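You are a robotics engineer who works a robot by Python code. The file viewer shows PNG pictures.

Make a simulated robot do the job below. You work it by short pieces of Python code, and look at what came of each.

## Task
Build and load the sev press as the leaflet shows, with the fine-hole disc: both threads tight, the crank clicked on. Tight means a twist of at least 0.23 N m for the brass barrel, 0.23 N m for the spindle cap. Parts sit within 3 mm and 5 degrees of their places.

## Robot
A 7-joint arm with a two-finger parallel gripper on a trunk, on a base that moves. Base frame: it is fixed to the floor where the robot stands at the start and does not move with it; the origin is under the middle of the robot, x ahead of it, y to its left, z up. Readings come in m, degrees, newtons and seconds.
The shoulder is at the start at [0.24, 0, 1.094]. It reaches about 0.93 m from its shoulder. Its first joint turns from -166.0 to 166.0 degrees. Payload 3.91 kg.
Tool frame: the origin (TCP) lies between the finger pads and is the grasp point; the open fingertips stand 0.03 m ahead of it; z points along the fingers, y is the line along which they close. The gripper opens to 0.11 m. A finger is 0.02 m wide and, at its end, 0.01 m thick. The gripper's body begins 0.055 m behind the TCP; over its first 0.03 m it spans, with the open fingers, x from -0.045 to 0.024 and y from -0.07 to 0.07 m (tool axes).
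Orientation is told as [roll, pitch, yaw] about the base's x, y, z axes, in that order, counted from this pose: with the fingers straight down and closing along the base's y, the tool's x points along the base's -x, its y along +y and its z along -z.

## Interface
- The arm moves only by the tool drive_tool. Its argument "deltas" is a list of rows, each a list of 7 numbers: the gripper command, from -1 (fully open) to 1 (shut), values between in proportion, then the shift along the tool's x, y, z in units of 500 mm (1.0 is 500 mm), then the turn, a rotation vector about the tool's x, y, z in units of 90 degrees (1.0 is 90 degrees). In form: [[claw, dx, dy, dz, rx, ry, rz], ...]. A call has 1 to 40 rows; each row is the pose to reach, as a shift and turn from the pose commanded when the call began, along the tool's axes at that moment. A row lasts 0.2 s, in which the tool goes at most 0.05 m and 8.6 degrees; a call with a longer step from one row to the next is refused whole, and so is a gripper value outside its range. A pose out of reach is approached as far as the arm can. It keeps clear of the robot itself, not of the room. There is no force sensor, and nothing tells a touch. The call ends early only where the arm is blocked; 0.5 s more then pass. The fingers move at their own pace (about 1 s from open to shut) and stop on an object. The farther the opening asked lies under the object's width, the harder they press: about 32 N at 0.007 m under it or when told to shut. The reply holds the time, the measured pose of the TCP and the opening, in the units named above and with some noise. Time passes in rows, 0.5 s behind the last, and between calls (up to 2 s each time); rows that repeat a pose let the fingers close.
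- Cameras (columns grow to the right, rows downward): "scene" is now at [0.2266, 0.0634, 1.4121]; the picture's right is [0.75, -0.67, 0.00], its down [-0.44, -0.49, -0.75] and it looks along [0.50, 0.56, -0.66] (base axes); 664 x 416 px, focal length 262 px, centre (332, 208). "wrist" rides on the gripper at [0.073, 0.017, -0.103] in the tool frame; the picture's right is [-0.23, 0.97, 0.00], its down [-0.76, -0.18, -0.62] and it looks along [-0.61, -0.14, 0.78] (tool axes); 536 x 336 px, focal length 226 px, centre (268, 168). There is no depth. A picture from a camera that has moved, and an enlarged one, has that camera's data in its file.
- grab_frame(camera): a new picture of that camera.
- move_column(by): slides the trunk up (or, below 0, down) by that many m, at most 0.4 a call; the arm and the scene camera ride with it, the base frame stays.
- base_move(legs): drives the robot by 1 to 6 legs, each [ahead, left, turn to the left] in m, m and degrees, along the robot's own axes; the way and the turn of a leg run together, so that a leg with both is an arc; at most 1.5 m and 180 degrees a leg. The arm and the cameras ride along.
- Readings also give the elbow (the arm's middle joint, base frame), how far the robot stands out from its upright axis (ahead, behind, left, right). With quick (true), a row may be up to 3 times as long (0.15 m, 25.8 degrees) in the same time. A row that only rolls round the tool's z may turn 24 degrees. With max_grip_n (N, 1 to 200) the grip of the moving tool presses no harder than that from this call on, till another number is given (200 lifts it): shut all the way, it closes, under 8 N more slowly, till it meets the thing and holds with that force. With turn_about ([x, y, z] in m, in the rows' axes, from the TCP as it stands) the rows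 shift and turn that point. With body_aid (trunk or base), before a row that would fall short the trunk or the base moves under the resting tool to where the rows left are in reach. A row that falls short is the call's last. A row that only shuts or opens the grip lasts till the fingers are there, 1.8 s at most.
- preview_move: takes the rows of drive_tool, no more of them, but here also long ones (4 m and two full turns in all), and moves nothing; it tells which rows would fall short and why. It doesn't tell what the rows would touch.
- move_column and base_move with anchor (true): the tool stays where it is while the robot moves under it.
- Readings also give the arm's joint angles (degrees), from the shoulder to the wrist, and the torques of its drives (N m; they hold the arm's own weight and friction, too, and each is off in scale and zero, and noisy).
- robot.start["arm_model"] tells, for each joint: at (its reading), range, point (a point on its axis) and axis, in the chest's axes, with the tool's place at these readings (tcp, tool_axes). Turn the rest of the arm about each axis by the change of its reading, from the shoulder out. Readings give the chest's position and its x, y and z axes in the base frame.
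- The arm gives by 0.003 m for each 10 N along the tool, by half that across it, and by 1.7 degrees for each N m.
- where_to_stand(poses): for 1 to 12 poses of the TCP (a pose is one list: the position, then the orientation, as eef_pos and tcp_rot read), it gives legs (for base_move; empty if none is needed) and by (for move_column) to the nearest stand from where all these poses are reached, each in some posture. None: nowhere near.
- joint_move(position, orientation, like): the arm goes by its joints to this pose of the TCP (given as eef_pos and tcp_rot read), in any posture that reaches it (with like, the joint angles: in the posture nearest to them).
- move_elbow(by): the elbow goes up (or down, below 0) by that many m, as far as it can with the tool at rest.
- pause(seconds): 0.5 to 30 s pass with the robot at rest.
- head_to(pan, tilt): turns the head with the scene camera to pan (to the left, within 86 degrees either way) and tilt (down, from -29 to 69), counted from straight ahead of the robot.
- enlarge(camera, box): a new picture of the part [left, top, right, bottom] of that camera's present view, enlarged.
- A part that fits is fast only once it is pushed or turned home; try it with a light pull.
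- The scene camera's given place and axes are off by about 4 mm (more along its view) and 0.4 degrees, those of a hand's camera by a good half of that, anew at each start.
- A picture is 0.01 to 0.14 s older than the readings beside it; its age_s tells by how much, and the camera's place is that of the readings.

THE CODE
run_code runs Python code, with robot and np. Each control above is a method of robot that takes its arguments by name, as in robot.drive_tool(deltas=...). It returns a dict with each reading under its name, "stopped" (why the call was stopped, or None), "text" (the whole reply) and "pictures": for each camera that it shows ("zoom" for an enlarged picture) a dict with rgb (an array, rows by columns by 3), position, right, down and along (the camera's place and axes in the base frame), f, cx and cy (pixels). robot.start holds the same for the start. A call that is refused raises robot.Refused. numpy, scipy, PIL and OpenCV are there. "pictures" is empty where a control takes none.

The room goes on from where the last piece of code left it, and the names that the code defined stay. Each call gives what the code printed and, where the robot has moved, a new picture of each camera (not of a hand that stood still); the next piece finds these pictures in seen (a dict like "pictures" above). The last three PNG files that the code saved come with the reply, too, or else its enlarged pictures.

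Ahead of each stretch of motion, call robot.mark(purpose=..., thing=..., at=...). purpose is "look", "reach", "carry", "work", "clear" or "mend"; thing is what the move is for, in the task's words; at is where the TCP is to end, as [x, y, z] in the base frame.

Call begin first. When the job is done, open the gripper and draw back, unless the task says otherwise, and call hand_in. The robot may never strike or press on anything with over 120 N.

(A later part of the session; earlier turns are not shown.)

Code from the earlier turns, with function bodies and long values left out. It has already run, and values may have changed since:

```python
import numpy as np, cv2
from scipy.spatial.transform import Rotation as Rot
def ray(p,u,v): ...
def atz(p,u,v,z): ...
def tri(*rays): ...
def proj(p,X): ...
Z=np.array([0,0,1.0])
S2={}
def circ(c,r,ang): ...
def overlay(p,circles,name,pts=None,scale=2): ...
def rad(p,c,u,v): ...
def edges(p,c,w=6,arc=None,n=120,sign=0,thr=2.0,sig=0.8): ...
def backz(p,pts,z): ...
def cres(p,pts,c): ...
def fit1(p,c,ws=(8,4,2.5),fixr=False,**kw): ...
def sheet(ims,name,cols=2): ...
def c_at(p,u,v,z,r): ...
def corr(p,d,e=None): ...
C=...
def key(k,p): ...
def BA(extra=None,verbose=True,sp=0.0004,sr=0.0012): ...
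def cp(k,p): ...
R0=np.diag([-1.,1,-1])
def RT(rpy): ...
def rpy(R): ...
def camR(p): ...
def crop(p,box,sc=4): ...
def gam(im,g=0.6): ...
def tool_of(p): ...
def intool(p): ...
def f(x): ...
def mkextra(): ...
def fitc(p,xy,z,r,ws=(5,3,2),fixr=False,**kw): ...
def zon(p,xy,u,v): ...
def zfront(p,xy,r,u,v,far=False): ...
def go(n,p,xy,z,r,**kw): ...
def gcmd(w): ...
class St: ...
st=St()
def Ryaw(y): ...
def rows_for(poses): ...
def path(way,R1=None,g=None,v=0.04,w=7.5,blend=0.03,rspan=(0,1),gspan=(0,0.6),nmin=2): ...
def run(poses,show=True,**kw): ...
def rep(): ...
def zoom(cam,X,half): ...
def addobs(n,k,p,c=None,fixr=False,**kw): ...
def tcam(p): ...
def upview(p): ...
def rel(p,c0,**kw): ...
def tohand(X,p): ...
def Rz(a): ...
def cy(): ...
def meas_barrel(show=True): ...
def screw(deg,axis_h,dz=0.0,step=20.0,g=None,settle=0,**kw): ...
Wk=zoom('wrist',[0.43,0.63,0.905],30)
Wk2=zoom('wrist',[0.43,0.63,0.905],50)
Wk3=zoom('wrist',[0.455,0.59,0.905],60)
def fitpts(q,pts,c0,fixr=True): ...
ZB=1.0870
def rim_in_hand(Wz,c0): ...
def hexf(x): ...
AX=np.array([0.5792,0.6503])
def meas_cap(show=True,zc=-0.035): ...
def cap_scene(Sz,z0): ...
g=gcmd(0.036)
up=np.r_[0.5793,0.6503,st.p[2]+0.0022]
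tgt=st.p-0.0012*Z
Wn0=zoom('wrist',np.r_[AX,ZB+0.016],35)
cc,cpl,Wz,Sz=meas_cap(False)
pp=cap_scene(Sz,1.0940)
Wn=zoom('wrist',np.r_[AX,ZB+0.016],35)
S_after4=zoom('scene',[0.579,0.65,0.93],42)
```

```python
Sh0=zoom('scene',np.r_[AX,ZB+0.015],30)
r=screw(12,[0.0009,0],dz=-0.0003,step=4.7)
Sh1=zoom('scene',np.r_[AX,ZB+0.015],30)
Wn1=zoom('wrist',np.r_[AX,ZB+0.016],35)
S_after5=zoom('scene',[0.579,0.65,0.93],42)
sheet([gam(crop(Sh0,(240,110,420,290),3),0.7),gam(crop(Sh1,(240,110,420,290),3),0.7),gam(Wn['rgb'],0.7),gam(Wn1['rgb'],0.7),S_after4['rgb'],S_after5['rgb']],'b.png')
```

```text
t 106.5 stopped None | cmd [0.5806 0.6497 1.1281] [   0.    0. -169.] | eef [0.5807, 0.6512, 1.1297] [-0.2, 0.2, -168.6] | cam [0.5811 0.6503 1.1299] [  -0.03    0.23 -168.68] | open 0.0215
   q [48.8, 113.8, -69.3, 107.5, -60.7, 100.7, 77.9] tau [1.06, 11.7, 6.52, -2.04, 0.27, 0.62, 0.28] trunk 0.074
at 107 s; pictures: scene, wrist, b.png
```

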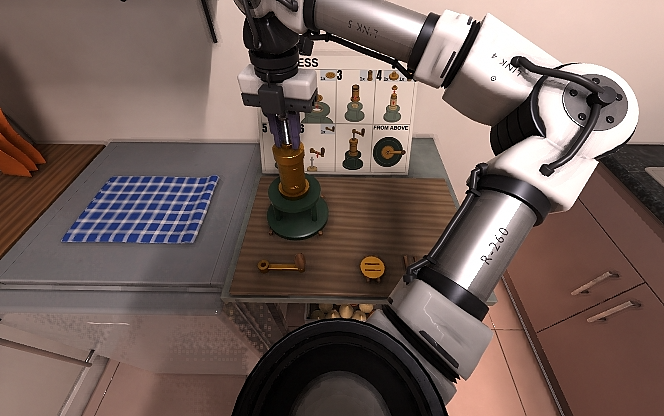

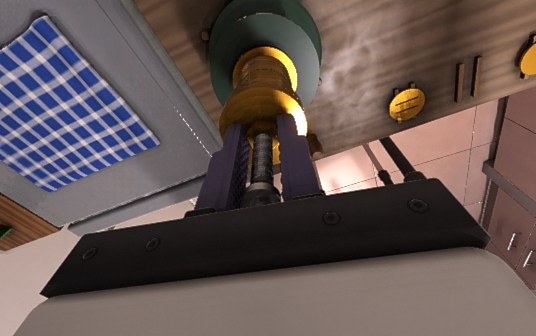

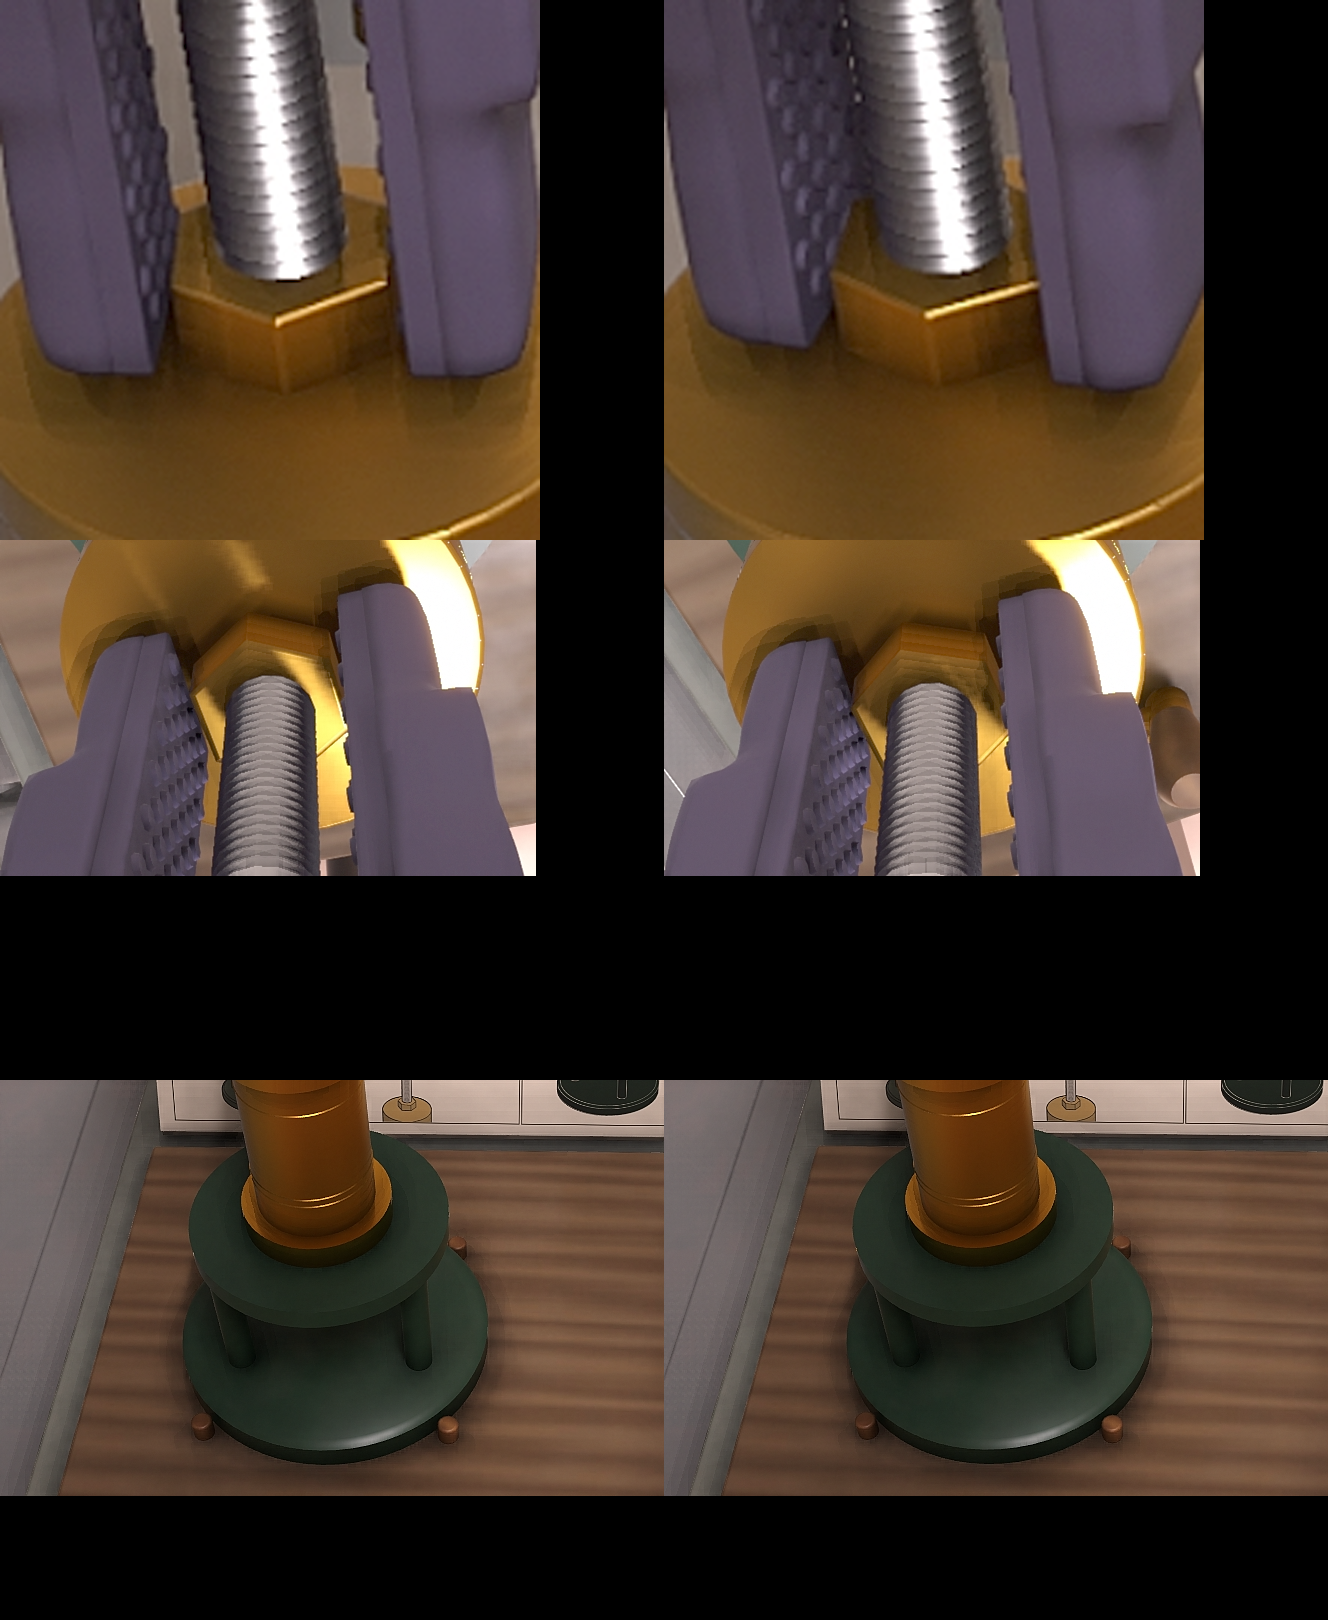

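```python
a=R0@np.array([0.0009,0,0])
seq=[(0.0025,1),(0.005,3),(0.006,7),(0.006,11),(0.006,14)]
rows=[[1.0,0,0,dz/0.5,0,0,d/90] for dz,d in seq]
r=robot.drive_tool(deltas=rows,turn_about=[float(v) for v in a])
Rn=st.R@Rot.from_euler('z',14,degrees=True).as_matrix(); st.p=st.p+st.R@a-Rn@a-0.006*Z; st.R=Rn; st.r=r
st.mp,st.mR=tool_of(robot.grab_frame(camera='wrist')['pictures']['wrist']); rep()
Sh2=zoom('scene',np.r_[AX,ZB+0.015],30)
Wn2=zoom('wrist',np.r_[AX,ZB+0.016],35)
S_after6=zoom('scene',[0.579,0.65,0.93],42)
sheet([gam(crop(Sh1,(240,110,420,290),3),0.7)[100:],gam(crop(Sh2,(240,110,420,290),3),0.7)[100:],gam(Wn1['rgb'],0.7),gam(Wn2['rgb'],0.7),S_after5['rgb'],S_after6['rgb']],'b.png')
```

```text
t 107.9 stopped None | cmd [0.5807 0.6495 1.1221] [  0.   0. 177.] | eef [0.5824, 0.6499, 1.1295] [-0.2, 0.4, 177.2] | cam [0.5811 0.6509 1.1292] [ -0.24   0.47 177.13] | open 0.0216
   q [49.9, 116.3, -70.9, 107.6, -59.3, 98.2, 90.7] tau [0.04, 9.39, 1.11, 0.58, 0.89, 0.87, 0.21] trunk 0.074
at 108 s; pictures: scene, wrist, b.png
```

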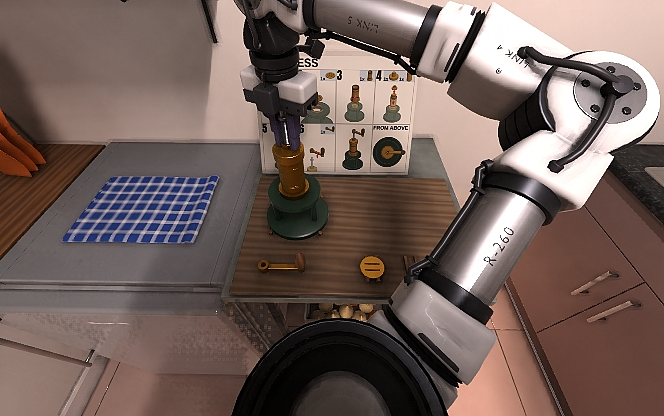

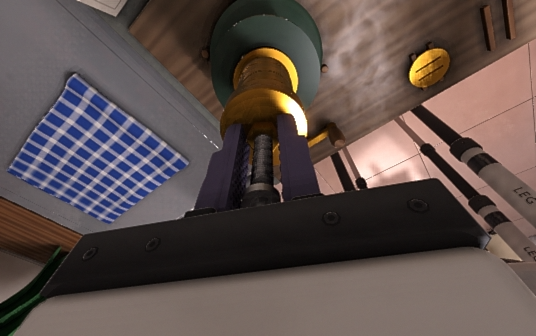

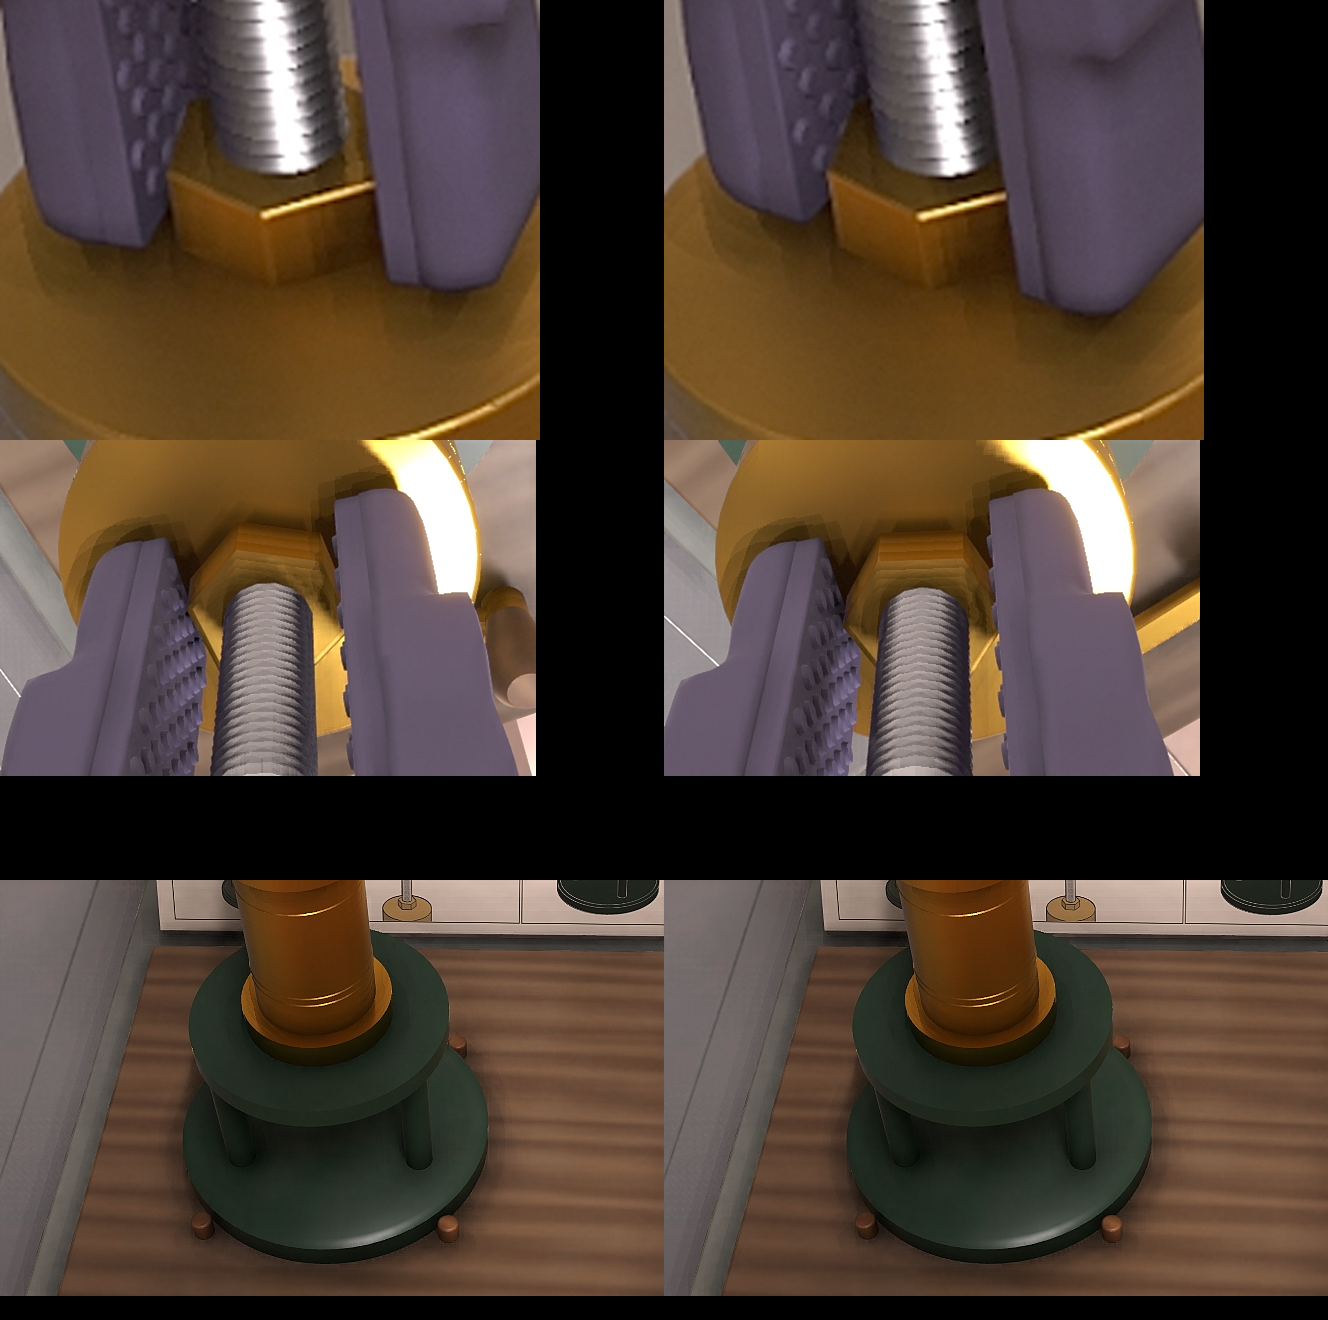

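```python
def hexphase(Sz,uv,z):
    X=atz(cp('S',Sz),*uv,z); return np.degrees(np.arctan2(X[1]-C['plate'][1],X[0]-C['plate'][0]))
g=gcmd(0.074)
pA=np.r_[0.5801,0.6503,1.1290]
pB=np.r_[0.5794,0.6502,1.1232]
robot.mark(purpose='work', thing='spindle cap', at=list(pB))
R1=st.R@Rot.from_euler('z',-8,degrees=True).as_matrix();R2=st.R@Rot.from_euler('z',-16,degrees=True).as_matrix()
r=run([(pA,st.R,1.0),(pA,st.R,g),((pA+pB)/2,R1,g),(pB,R2,g)])
Wy=zoom('wrist',np.r_[AX,ZB+0.01],62)
cc,p1=rel(Wy,np.r_[0,0,-0.029,0.0298],ws=(8,4,2),arc=[(-50,50),(110,250)])
Sz=zoom('scene',np.r_[AX,ZB+0.04],42)
sheet([overlay(Wy,[],None,p1,1),Sz['rgb']],'b.png')
```

```text
t 109.7 stopped None | cmd [0.5794 0.6502 1.1232] [   0.    0. -167.] | eef [0.5809, 0.6491, 1.1223] [-0.1, 0.0, -167.0] | cam [0.5801 0.6493 1.1227] [  -0.05   -0.   -167.07] | open 0.0737
   q [49.1, 113.3, -69.7, 108.4, -61.1, 100.1, 76.5] tau [-0.27, 12.94, 8.02, -3.49, -0.08, 0.15, -0.04] trunk 0.074
in hand frame [  1.2153  -1.6093 -28.8754] 67 0.146
at 110 s; pictures: scene, wrist, b.png
```

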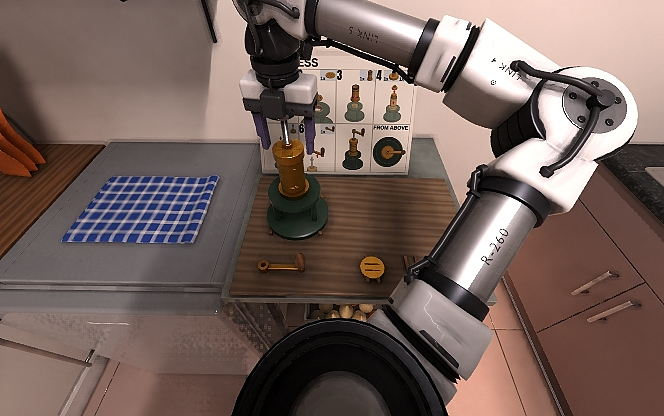

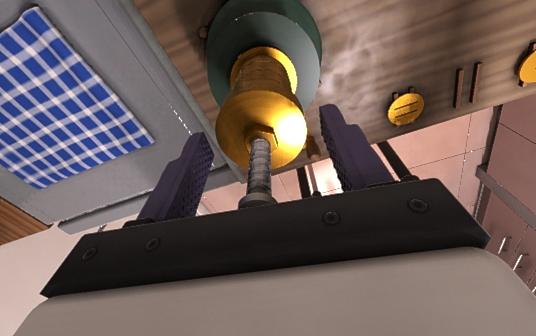

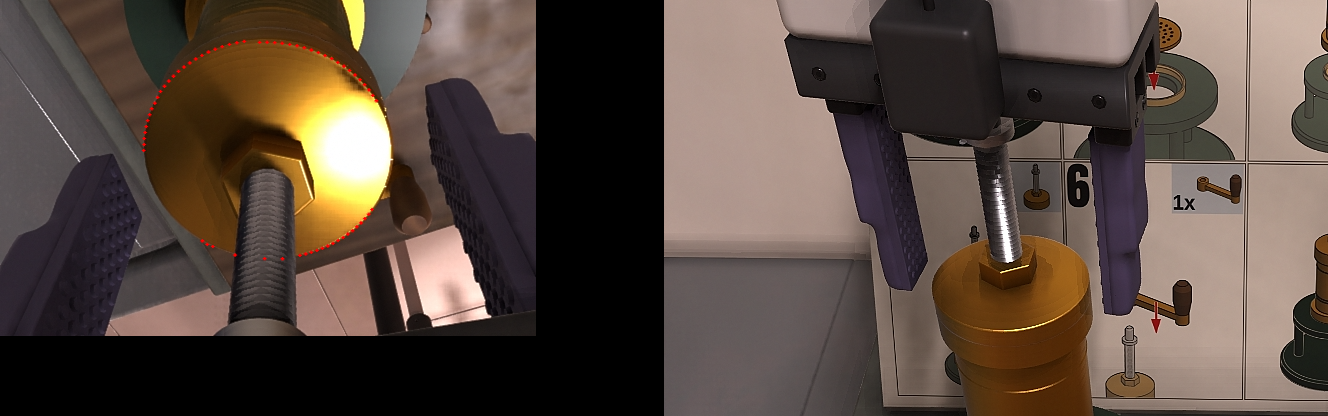

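```python
tgt=st.p+Rz(cy())@np.array([0.0005,-0.0008,-0.0021])
r=run([(tgt,st.R,gcmd(0.067)),(tgt,st.R,gcmd(0.067)),(tgt,st.R,1.0)],max_grip_n=16)
Wy=zoom('wrist',np.r_[AX,ZB+0.01],62)
cc,p1=rel(Wy,np.r_[0,0,-0.027,0.0298],ws=(8,4,2),arc=[(-50,50),(110,250)])
Sh3=zoom('scene',np.r_[AX,ZB+0.015],30)
sheet([overlay(Wy,[],None,p1,1),Sh3['rgb']],'b.png')
```

```text
t 110.7 stopped None | cmd [0.5787 0.6509 1.1211] [   0.    0. -167.] | eef [0.5795, 0.6495, 1.1227] [-0.2, 0.3, -166.7] | cam [0.5791 0.6485 1.1213] [  -0.22    0.15 -166.8 ] | open 0.0587
   q [49.0, 113.3, -69.7, 108.5, -61.2, 99.9, 76.6] tau [0.33, 12.01, 6.64, -1.69, 0.43, 0.63, -0.06] trunk 0.074
in hand frame [  0.5435  -0.0735 -28.1778] 68 0.101
at 111 s; pictures: scene, wrist, b.png
```

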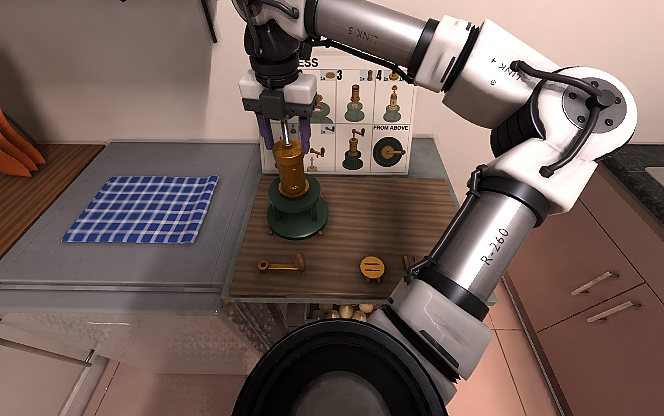

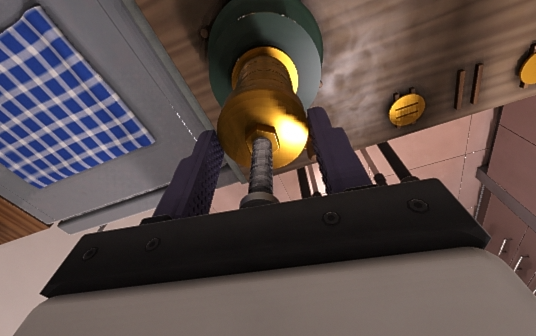

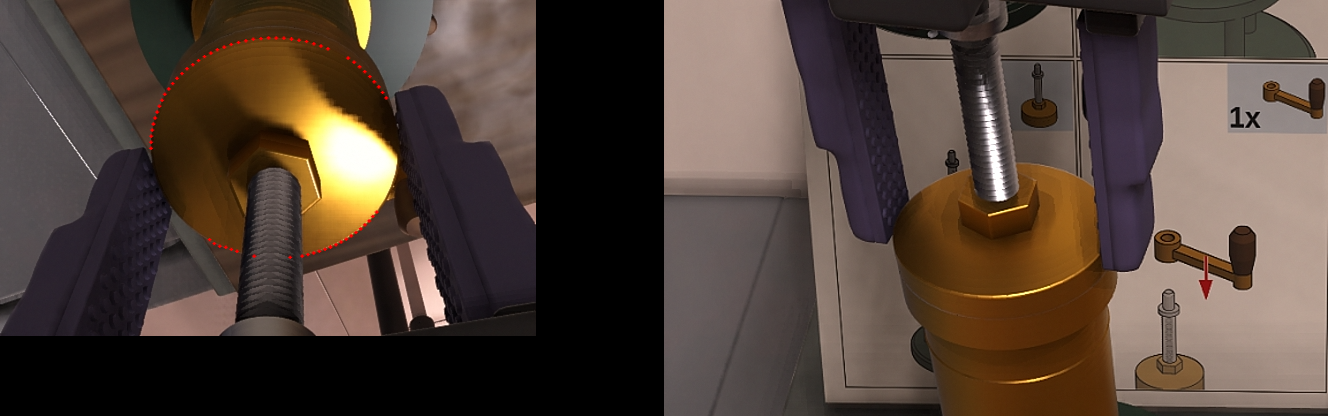

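```python
r=screw(10,[0.0005,0],step=3.9)
Sh4=zoom('scene',np.r_[AX,ZB+0.015],30)
S_after7=zoom('scene',[0.579,0.65,0.93],42)
sheet([gam(crop(Sh3,(240,160,420,290),3),0.7),gam(crop(Sh4,(240,160,420,290),3),0.7),S_after6['rgb'],S_after7['rgb']],'b.png')
```

```text
t 111.7 stopped None | cmd [0.5787 0.6508 1.1211] [   0.    0. -177.] | eef [0.5784, 0.6496, 1.1223] [-0.3, -0.1, -176.3] | cam [0.5787 0.6496 1.1223] [  -0.21   -0.   -176.39] | open 0.0595
   q [49.6, 115.0, -70.8, 108.5, -59.9, 98.4, 85.3] tau [0.06, 12.53, 6.59, -2.74, 0.21, -0.15, 0.23] trunk 0.074
at 112 s; pictures: scene, wrist, b.png
```

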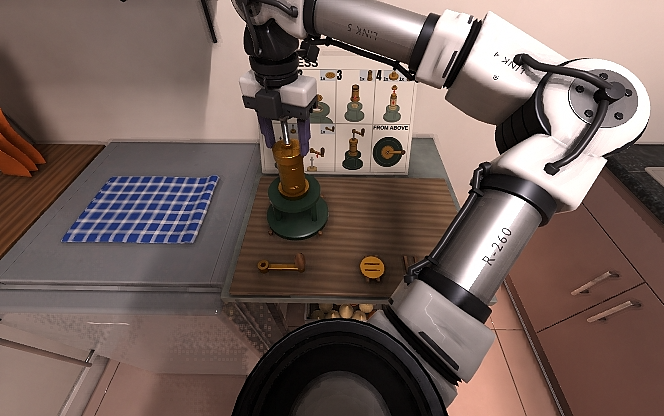

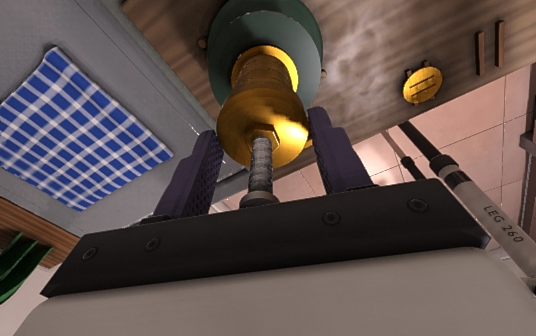

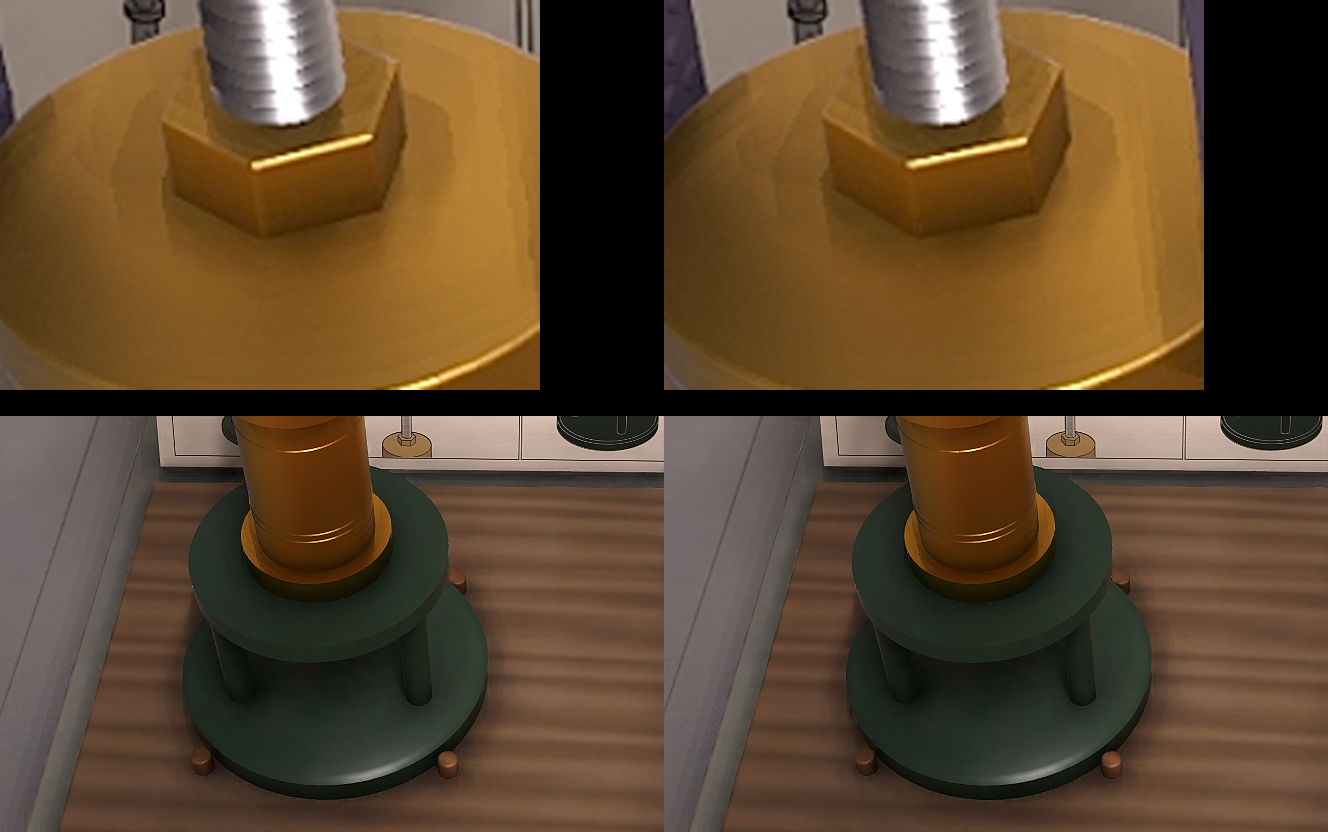

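```python
r=screw(6,[0.0005,0],step=2.4,max_grip_n=26)
Sh5=zoom('scene',np.r_[AX,ZB+0.015],30)
S_after8=zoom('scene',[0.579,0.65,0.93],42)
sheet([gam(crop(Sh4,(240,160,420,290),3),0.7),gam(crop(Sh5,(240,160,420,290),3),0.7),S_after7['rgb'],S_after8['rgb']],'b.png')
```

```text
t 112.6 stopped None | cmd [0.5787 0.6507 1.1211] [  0.   0. 177.] | eef [0.5786, 0.6497, 1.1223] [-0.1, 0.0, 177.7] | cam [0.58   0.6508 1.1235] [ -0.19   0.16 177.54] | open 0.0588
   q [50.0, 116.1, -71.4, 108.5, -59.2, 97.4, 90.7] tau [0.42, 12.44, 6.17, -2.57, 0.16, -0.09, 0.28] trunk 0.074
at 113 s; pictures: scene, wrist, b.png
```

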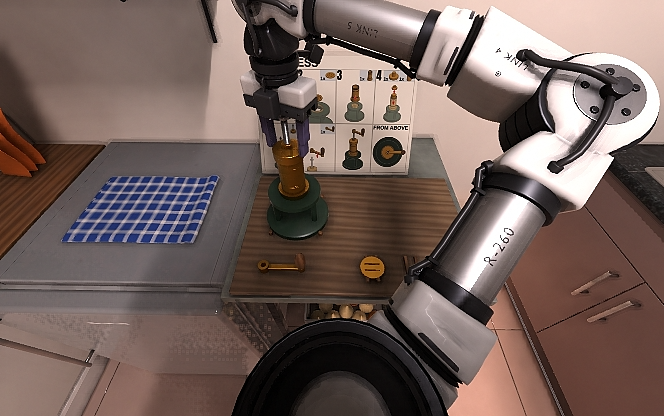

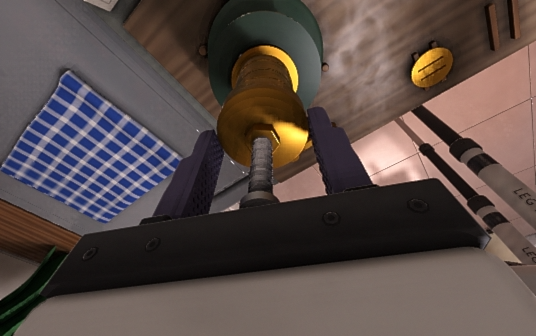

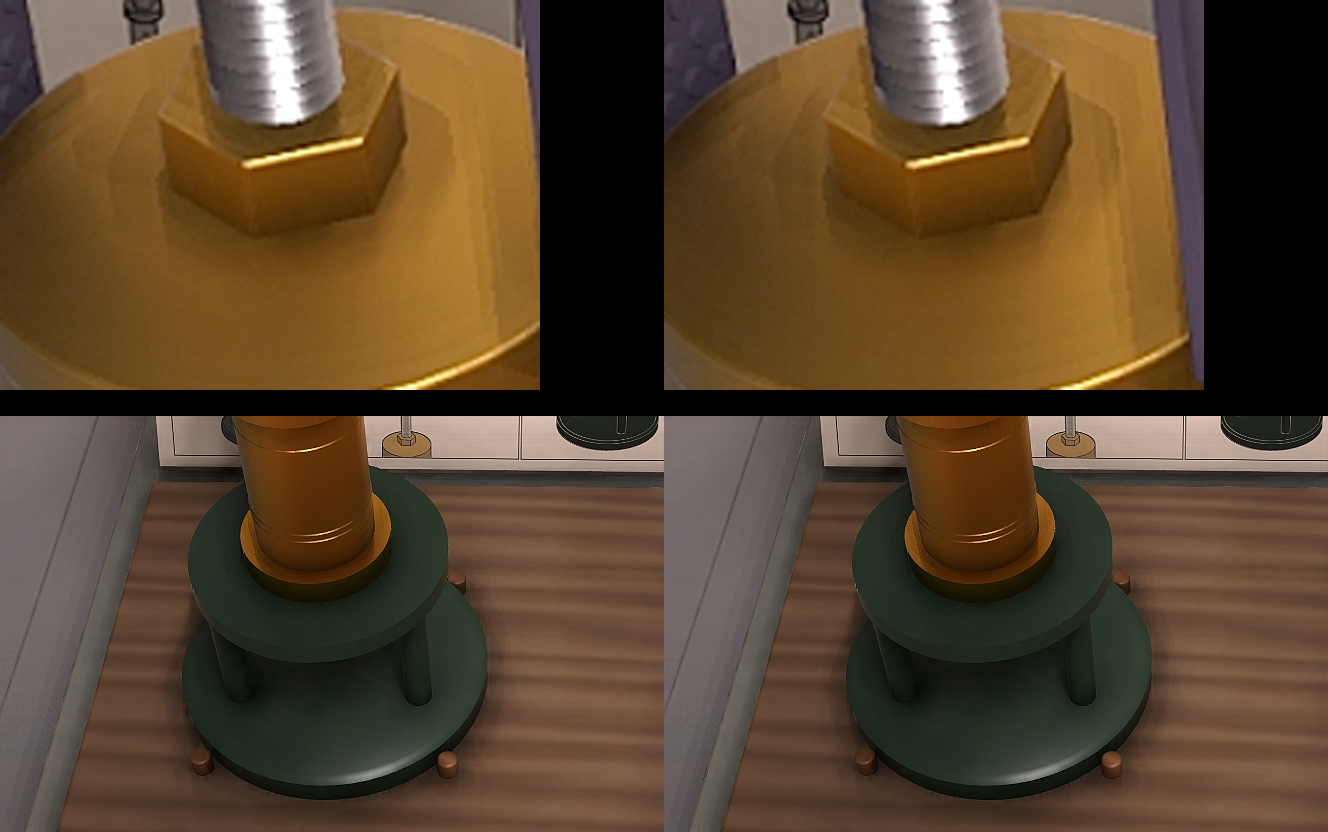

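```python
sC=cp('S',S2['crank'])
x,e=tri(ray(sC,171,210),ray(cp('W',Wk),193,143),ray(cp('W',Wk2),270,224)); print(x,e)
C['hub']=np.r_[x,0.011]; ims=[]
for k,p,uv in [('S',S2['crank'],(171,210)),('W',Wk,(193,143)),('W',Wk2,(270,224))]:
    c,pts=addobs('hub',k,p,c=c_at(cp(k,p),*uv,x[2],0.011),sign=-1,ws=(5,3,2)); ims.append(overlay(p,[],None,pts,1))
s=BA(mkextra(),verbose=False); hub=C['hub']; print('hub',hub,'plate',C['plate'])
sC=cp('S',S2['crank'])
print('hole',fitc(sC,hub,hub[2],0.0055,sign=1,ws=(4,2))[0],'hub bottom',zfront(sC,hub,hub[3],178,262))
kn,e=tri(ray(sC,389,157),ray(cp('W',Wk3),212,229)); print('handle top',kn,e)
d=kn-hub[:3]; print('arm length',np.linalg.norm(d[:2]),'dir',np.degrees(np.arctan2(d[1],d[0])))
print('handle foot',zfront(sC,kn,0.0075,402,257))
sheet(ims+[gam(crop(S2['crank'],(125,170,235,270),4),0.6)],'b.png')
```

```text
[0.4226 0.6468 0.9093] [0.00031188068711915455, 0.00018723152447330053, 0.0004762737595344897]
obs hub S [0.4224 0.6465 0.9093 0.011 ] 120 0.035
obs hub W [0.4225 0.6464 0.9093 0.011 ] 118 0.036
obs hub W [0.4222 0.6476 0.9093 0.011 ] 120 0.029
hub [0.4225 0.6466 0.9092 0.011 ] plate [0.5797 0.6503 0.9814 0.0579]
hole [0.4225 0.6466 0.9088 0.0055] hub bottom 0.8924740479496149
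handle top [0.4527 0.5754 0.9455] [0.0010867913165225798, 0.0010867913165226277]
arm length 0.07738646334356097 dir -66.9771733422698
handle foot 0.8899715810699307
at 113 s; pictures: b.png
```

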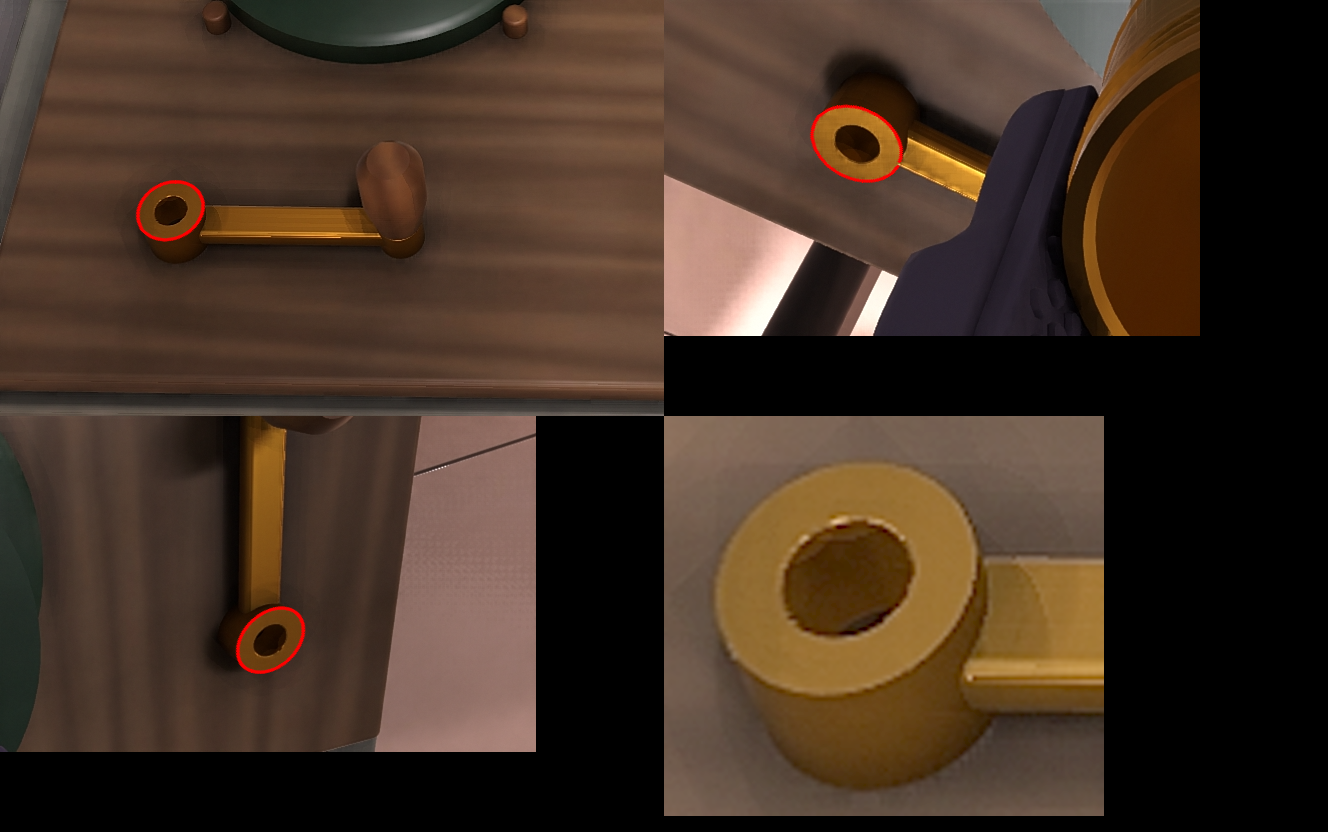

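```python
robot.mark(purpose='clear', thing='spindle cap', at=list(st.p+0.002*Z))
r=run([(st.p+0.001*Z,st.R,gcmd(0.074)),(st.p+0.003*Z,st.R,gcmd(0.074))],show=False)
tgt=np.r_[hub[:2],0.9265]
robot.mark(purpose='reach', thing='crank', at=list(tgt))
ps=path([np.r_[st.p[:2],1.146],np.r_[hub[0]+0.002,hub[1],1.146],tgt],Ryaw(-67),gcmd(0.042),v=0.04,w=8.4,blend=0.06,rspan=(0.22,0.93),gspan=(0.55,0.8))
ps.append(ps[-1])
print(len(ps),robot.preview_move(deltas=rows_for(ps))['text'])
for p,R,g in ps: print(p,round(rpy(R)[2],1),round(g,2))
```

```text
27 every row is in reach
[0.5787 0.6507 1.1255] 177.0 -0.35
[0.5786 0.6507 1.1298] 177.0 -0.35
[0.5752 0.6506 1.1359] 177.0 -0.35
[0.5665 0.6504 1.1407] 177.0 -0.35
[0.554  0.6501 1.1438] 177.0 -0.35
[0.5384 0.6497 1.1454] 177.1 -0.35
[0.5202 0.6492 1.146 ] 178.5 -0.35
[0.5016 0.6487 1.146 ] -178.3 -0.35
[0.483  0.6482 1.1459] -173.2 -0.35
[0.4646 0.6477 1.1439] -166.4 -0.35
[0.4474 0.6472 1.1372] -158.1 -0.35
[0.434  0.6469 1.1245] -149.7 -0.35
[0.4266 0.6467 1.1075] -141.3 -0.35
[0.4241 0.6466 1.0892] -133.0 -0.35
[0.4238 0.6466 1.0706] -124.6 0.24
[0.4236 0.6466 1.052 ] -116.2 0.24
[0.4234 0.6466 1.0334] -107.8 0.24
[0.4233 0.6466 1.0148] -99.4 0.24
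[0.4231 0.6466 0.9962] -91.1 0.24
[0.4229 0.6466 0.978 ] -82.9 0.24
[0.4228 0.6466 0.9623] -76.2 0.24
[0.4227 0.6466 0.9494] -71.3 0.24
[0.4226 0.6466 0.9394] -68.3 0.24
[0.4225 0.6466 0.9322] -67.0 0.24
[0.4225 0.6466 0.9279] -67.0 0.24
[0.4225 0.6466 0.9265] -67.0 0.24
[0.4225 0.6466 0.9265] -67.0 0.24
at 114 s; pictures: scene, wrist
```

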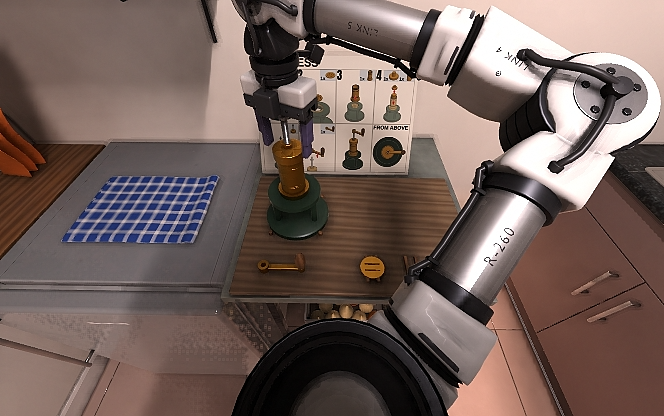

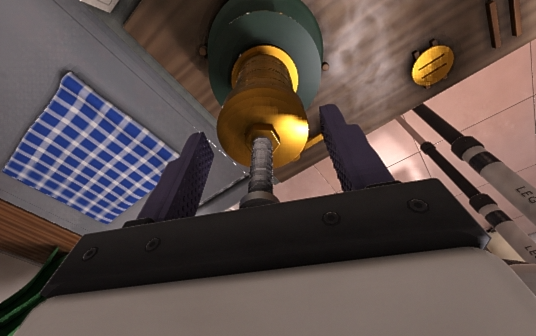

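```python
r=run(ps)
W30=zoom('wrist',hub[:3],32)
chb,p1=rel(W30,np.r_[tohand(hub,W30),0.011],ws=(12,5,2),sign=0)
S30=zoom('scene',np.r_[AX,1.14],40)
sheet([overlay(W30,[],None,p1,1),S30['rgb']],'b.png')
```

```text
t 119.2 stopped None | cmd [0.4225 0.6466 0.9265] [  0.   0. -67.] | eef [0.4242, 0.6448, 0.9256] [0.0, 0.0, -66.8] | cam [0.4234 0.6448 0.925 ] [  0.05   0.07 -66.91] | open 0.0419
   q [42.2, 89.8, -82.4, 141.7, -84.1, 94.9, 10.1] tau [0.27, 11.52, 7.28, -0.9, -0.05, -0.03, -0.08] trunk 0.074
in hand frame [ -1.2216  -0.6455 -16.1136] 119 0.036
at 119 s; pictures: scene, wrist, b.png
```

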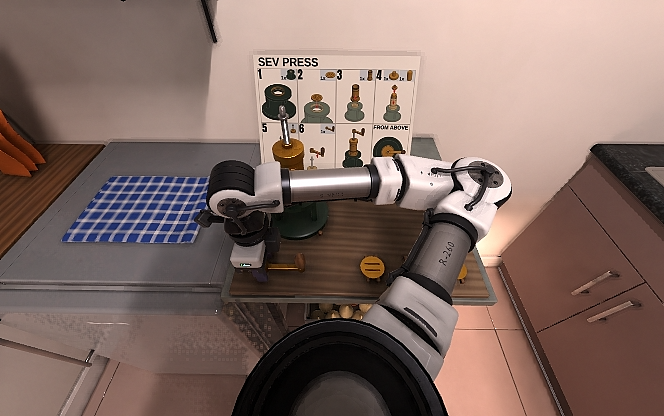

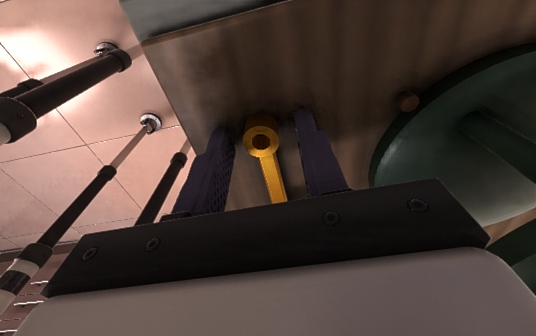

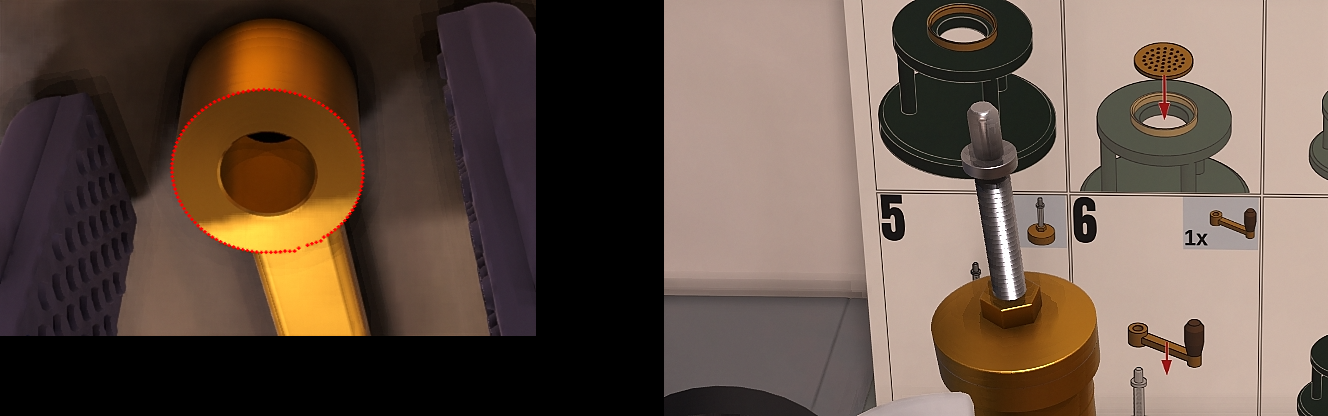

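```python
tgt=st.p+Rz(cy())@np.array([-0.0003,-0.0003,-0.0015])
r=run([(tgt,st.R,gcmd(0.032)),(tgt,st.R,gcmd(0.032)),(tgt,st.R,1.0)],max_grip_n=200)
W31=zoom('wrist',hub[:3],32)
chb,p1=rel(W31,np.r_[0,0,-0.0155,0.011],ws=(12,5,2),sign=0,arc=[(120,240),(-60,60)])
q=cp('S',S30)
ptop,pp,_=fit1(q,np.r_[C['plate'][:2],1.1759,0.0034],sign=-1,ws=(6,3,2));print('pin top',ptop)
pcol,pp2,_=fit1(q,np.r_[C['plate'][:2],1.1599,0.009],ws=(6,3,2),arc=[(70,330)]);print('collar',pcol)
sheet([overlay(W31,[],None,p1,1),overlay(S30,[],None,np.r_[pp,pp2],1)],'b.png')
```

```text
t 120.3 stopped None | cmd [0.4221 0.6468 0.925 ] [  0.   0. -67.] | eef [0.4233, 0.6454, 0.9239] [0.1, 0.0, -66.8] | cam [0.4238 0.6457 0.9248] [ -0.05   0.02 -66.9 ] | open 0.0212
   q [42.1, 89.7, -82.5, 141.9, -84.2, 94.8, 10.3] tau [-0.16, 12.38, 7.38, -0.79, -0.07, 0.04, -0.02] trunk 0.074
in hand frame [ -1.0886  -0.0585 -15.0541] 79 0.039
pin top [0.5809 0.6504 1.1759 0.0036]
collar [0.5808 0.6505 1.1599 0.0091]
at 120 s; pictures: scene, wrist, b.png
```

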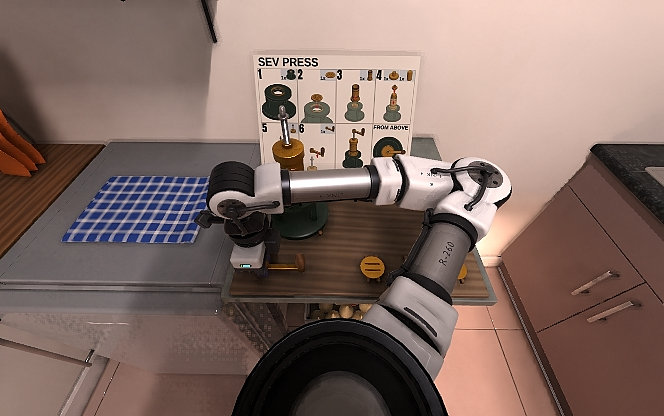

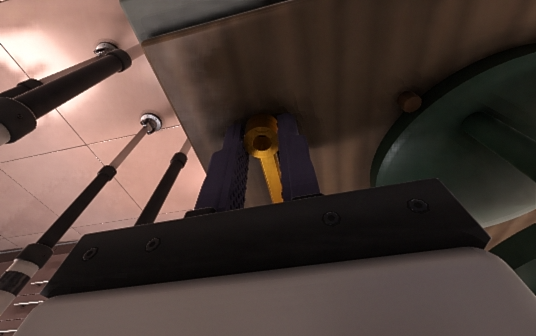

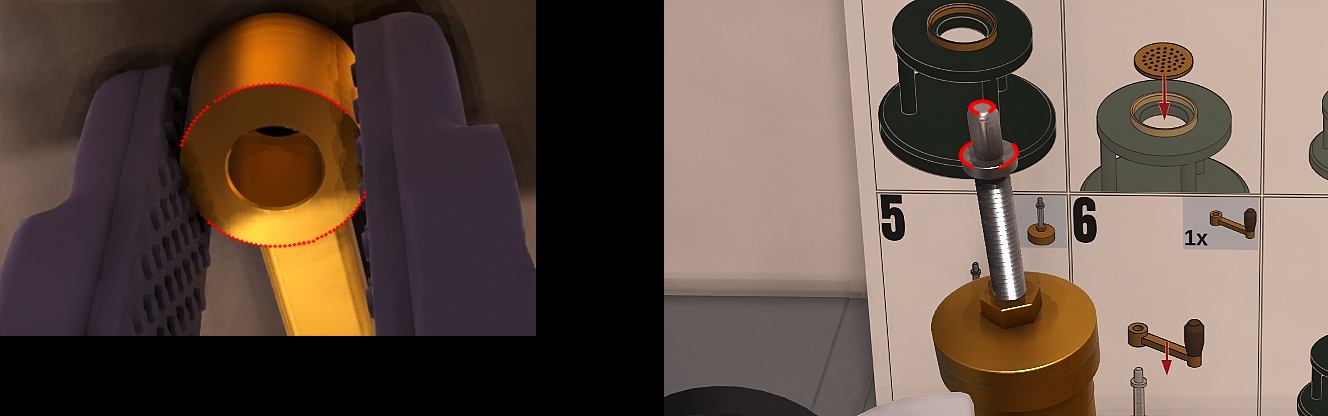

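```python
hh=np.array([-0.0011,0,-0.0321]); ZP=1.1759
AX=np.array([0.5795,0.6503])
tgt=np.r_[AX,ZP+0.011]-Rz(-67)@hh
robot.mark(purpose='carry', thing='crank', at=[float(tgt[0]),float(tgt[1]),float(1.160-hh[2])])
ps=path([np.r_[st.p[:2],1.02],np.r_[st.p[0]+0.045,st.p[1],1.245],np.r_[tgt[:2],1.245],tgt],Ryaw(-67),v=0.036,blend=0.06)
ps+=[ps[-1]]
print(len(ps),robot.preview_move(deltas=rows_for(ps))['text'])
r=run(ps)
def meas_crank(name='b.png'):
    Wa=zoom('wrist',st.p-0.035*Z,32); Wb=zoom('wrist',np.r_[AX,1.09],50); Sa=zoom('scene',np.r_[AX,1.178],35)
    h,p1=rel(Wa,np.r_[hh[:2],-0.0151,0.011],ws=(12,5,2),arc=[(120,240),(-60,60)])
    cc,p2=rel(Wb,np.r_[tohand(np.r_[AX,1.0941],Wb),0.0298],ws=(10,4,2),arc=[(60,300)])
    return h,cc,Wa,Wb,Sa,p1,p2
h,cc,Wa,Wb,Sa,p1,p2=meas_crank()
sheet([gam(overlay(Wa,[],None,p1,1),0.8),gam(overlay(Wb,[],None,p2,1),0.8),Sa['rgb']],'b.png')
```

```text
18 every row is in reach
t 124.2 stopped None | cmd [0.5799 0.6493 1.219 ] [  0.   0. -67.] | eef [0.5811, 0.6495, 1.217] [0.1, 0.1, -66.8] | cam [0.5812 0.6501 1.218 ] [  0.04   0.08 -66.93] | open 0.0212
   q [43.6, 114.9, -60.0, 96.4, -59.1, 113.8, -23.4] tau [0.03, 14.29, 8.23, -3.53, 0.03, 0.08, -0.04] trunk 0.074
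in hand frame [ -1.0611  -0.0917 -15.1281] 80 0.038
in hand frame [   0.4738   -0.5914 -125.8525] 72 0.108
at 124 s; pictures: scene, wrist, b.png
```

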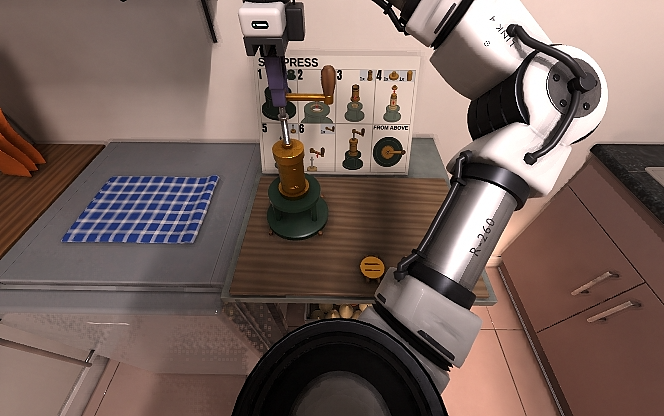

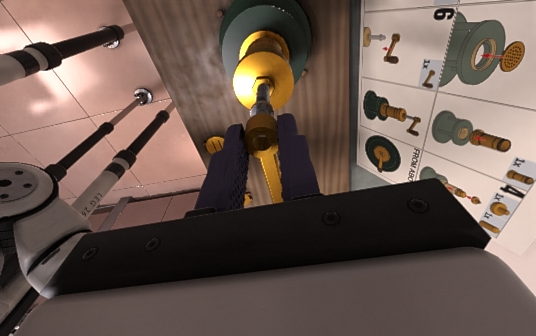

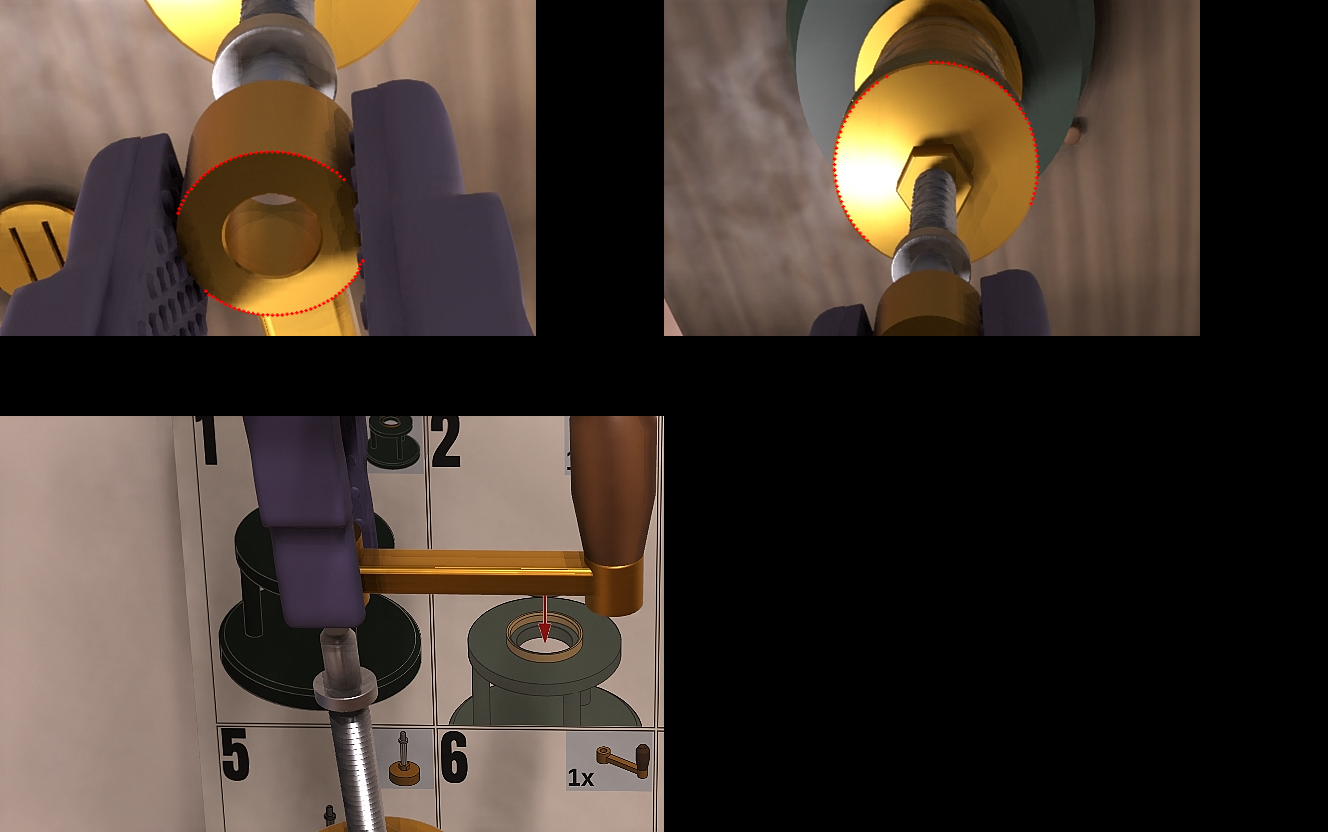

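```python
def collar(Wa,z):
    q=upview(Wa)
    c,pts,sd=fit1(q,np.r_[-0.0005,-0.0003,z,0.009],ws=(10,5,2),arc=[(85,275)],sign=0)
    print('collar (z fixed)',c*1000,len(pts),round(sd,3))
    c2,pts2,sd=fit1(q,np.r_[c[:3],0.009],ws=(3,2),arc=[(85,275)],fixr=True); print('collar (r fixed)',c2*1000)
    return c,pts
Wp=zoom('wrist',np.r_[AX,1.02],60)
cpl,p3=rel(Wp,np.r_[tohand(C['plate'],Wp),0.058],arc=[(60,300)],ws=(6,3,2))
cn,pn=collar(Wa,-0.0588)
q=upview(Wa)
hb,pb,_=fitc(q,h,-0.032,0.011,ws=(5,2),arc=[(130,230)],fixr=True); print('hub bottom',hb*1000)
sheet([gam(overlay(Wa,[],None,np.r_[pn,pb],2),0.8)],'b.png',1)
```

```text
in hand frame [  -0.5301   -0.609  -236.6709] 61 0.074
collar (z fixed) [ -1.5183  -0.4282 -58.8      8.7869] 63 0.084
collar (r fixed) [  0.138   -0.9047 -62.5818   9.    ]
hub bottom [ -1.0611  -0.0917 -33.2717  11.    ]
at 124 s; pictures: b.png
```

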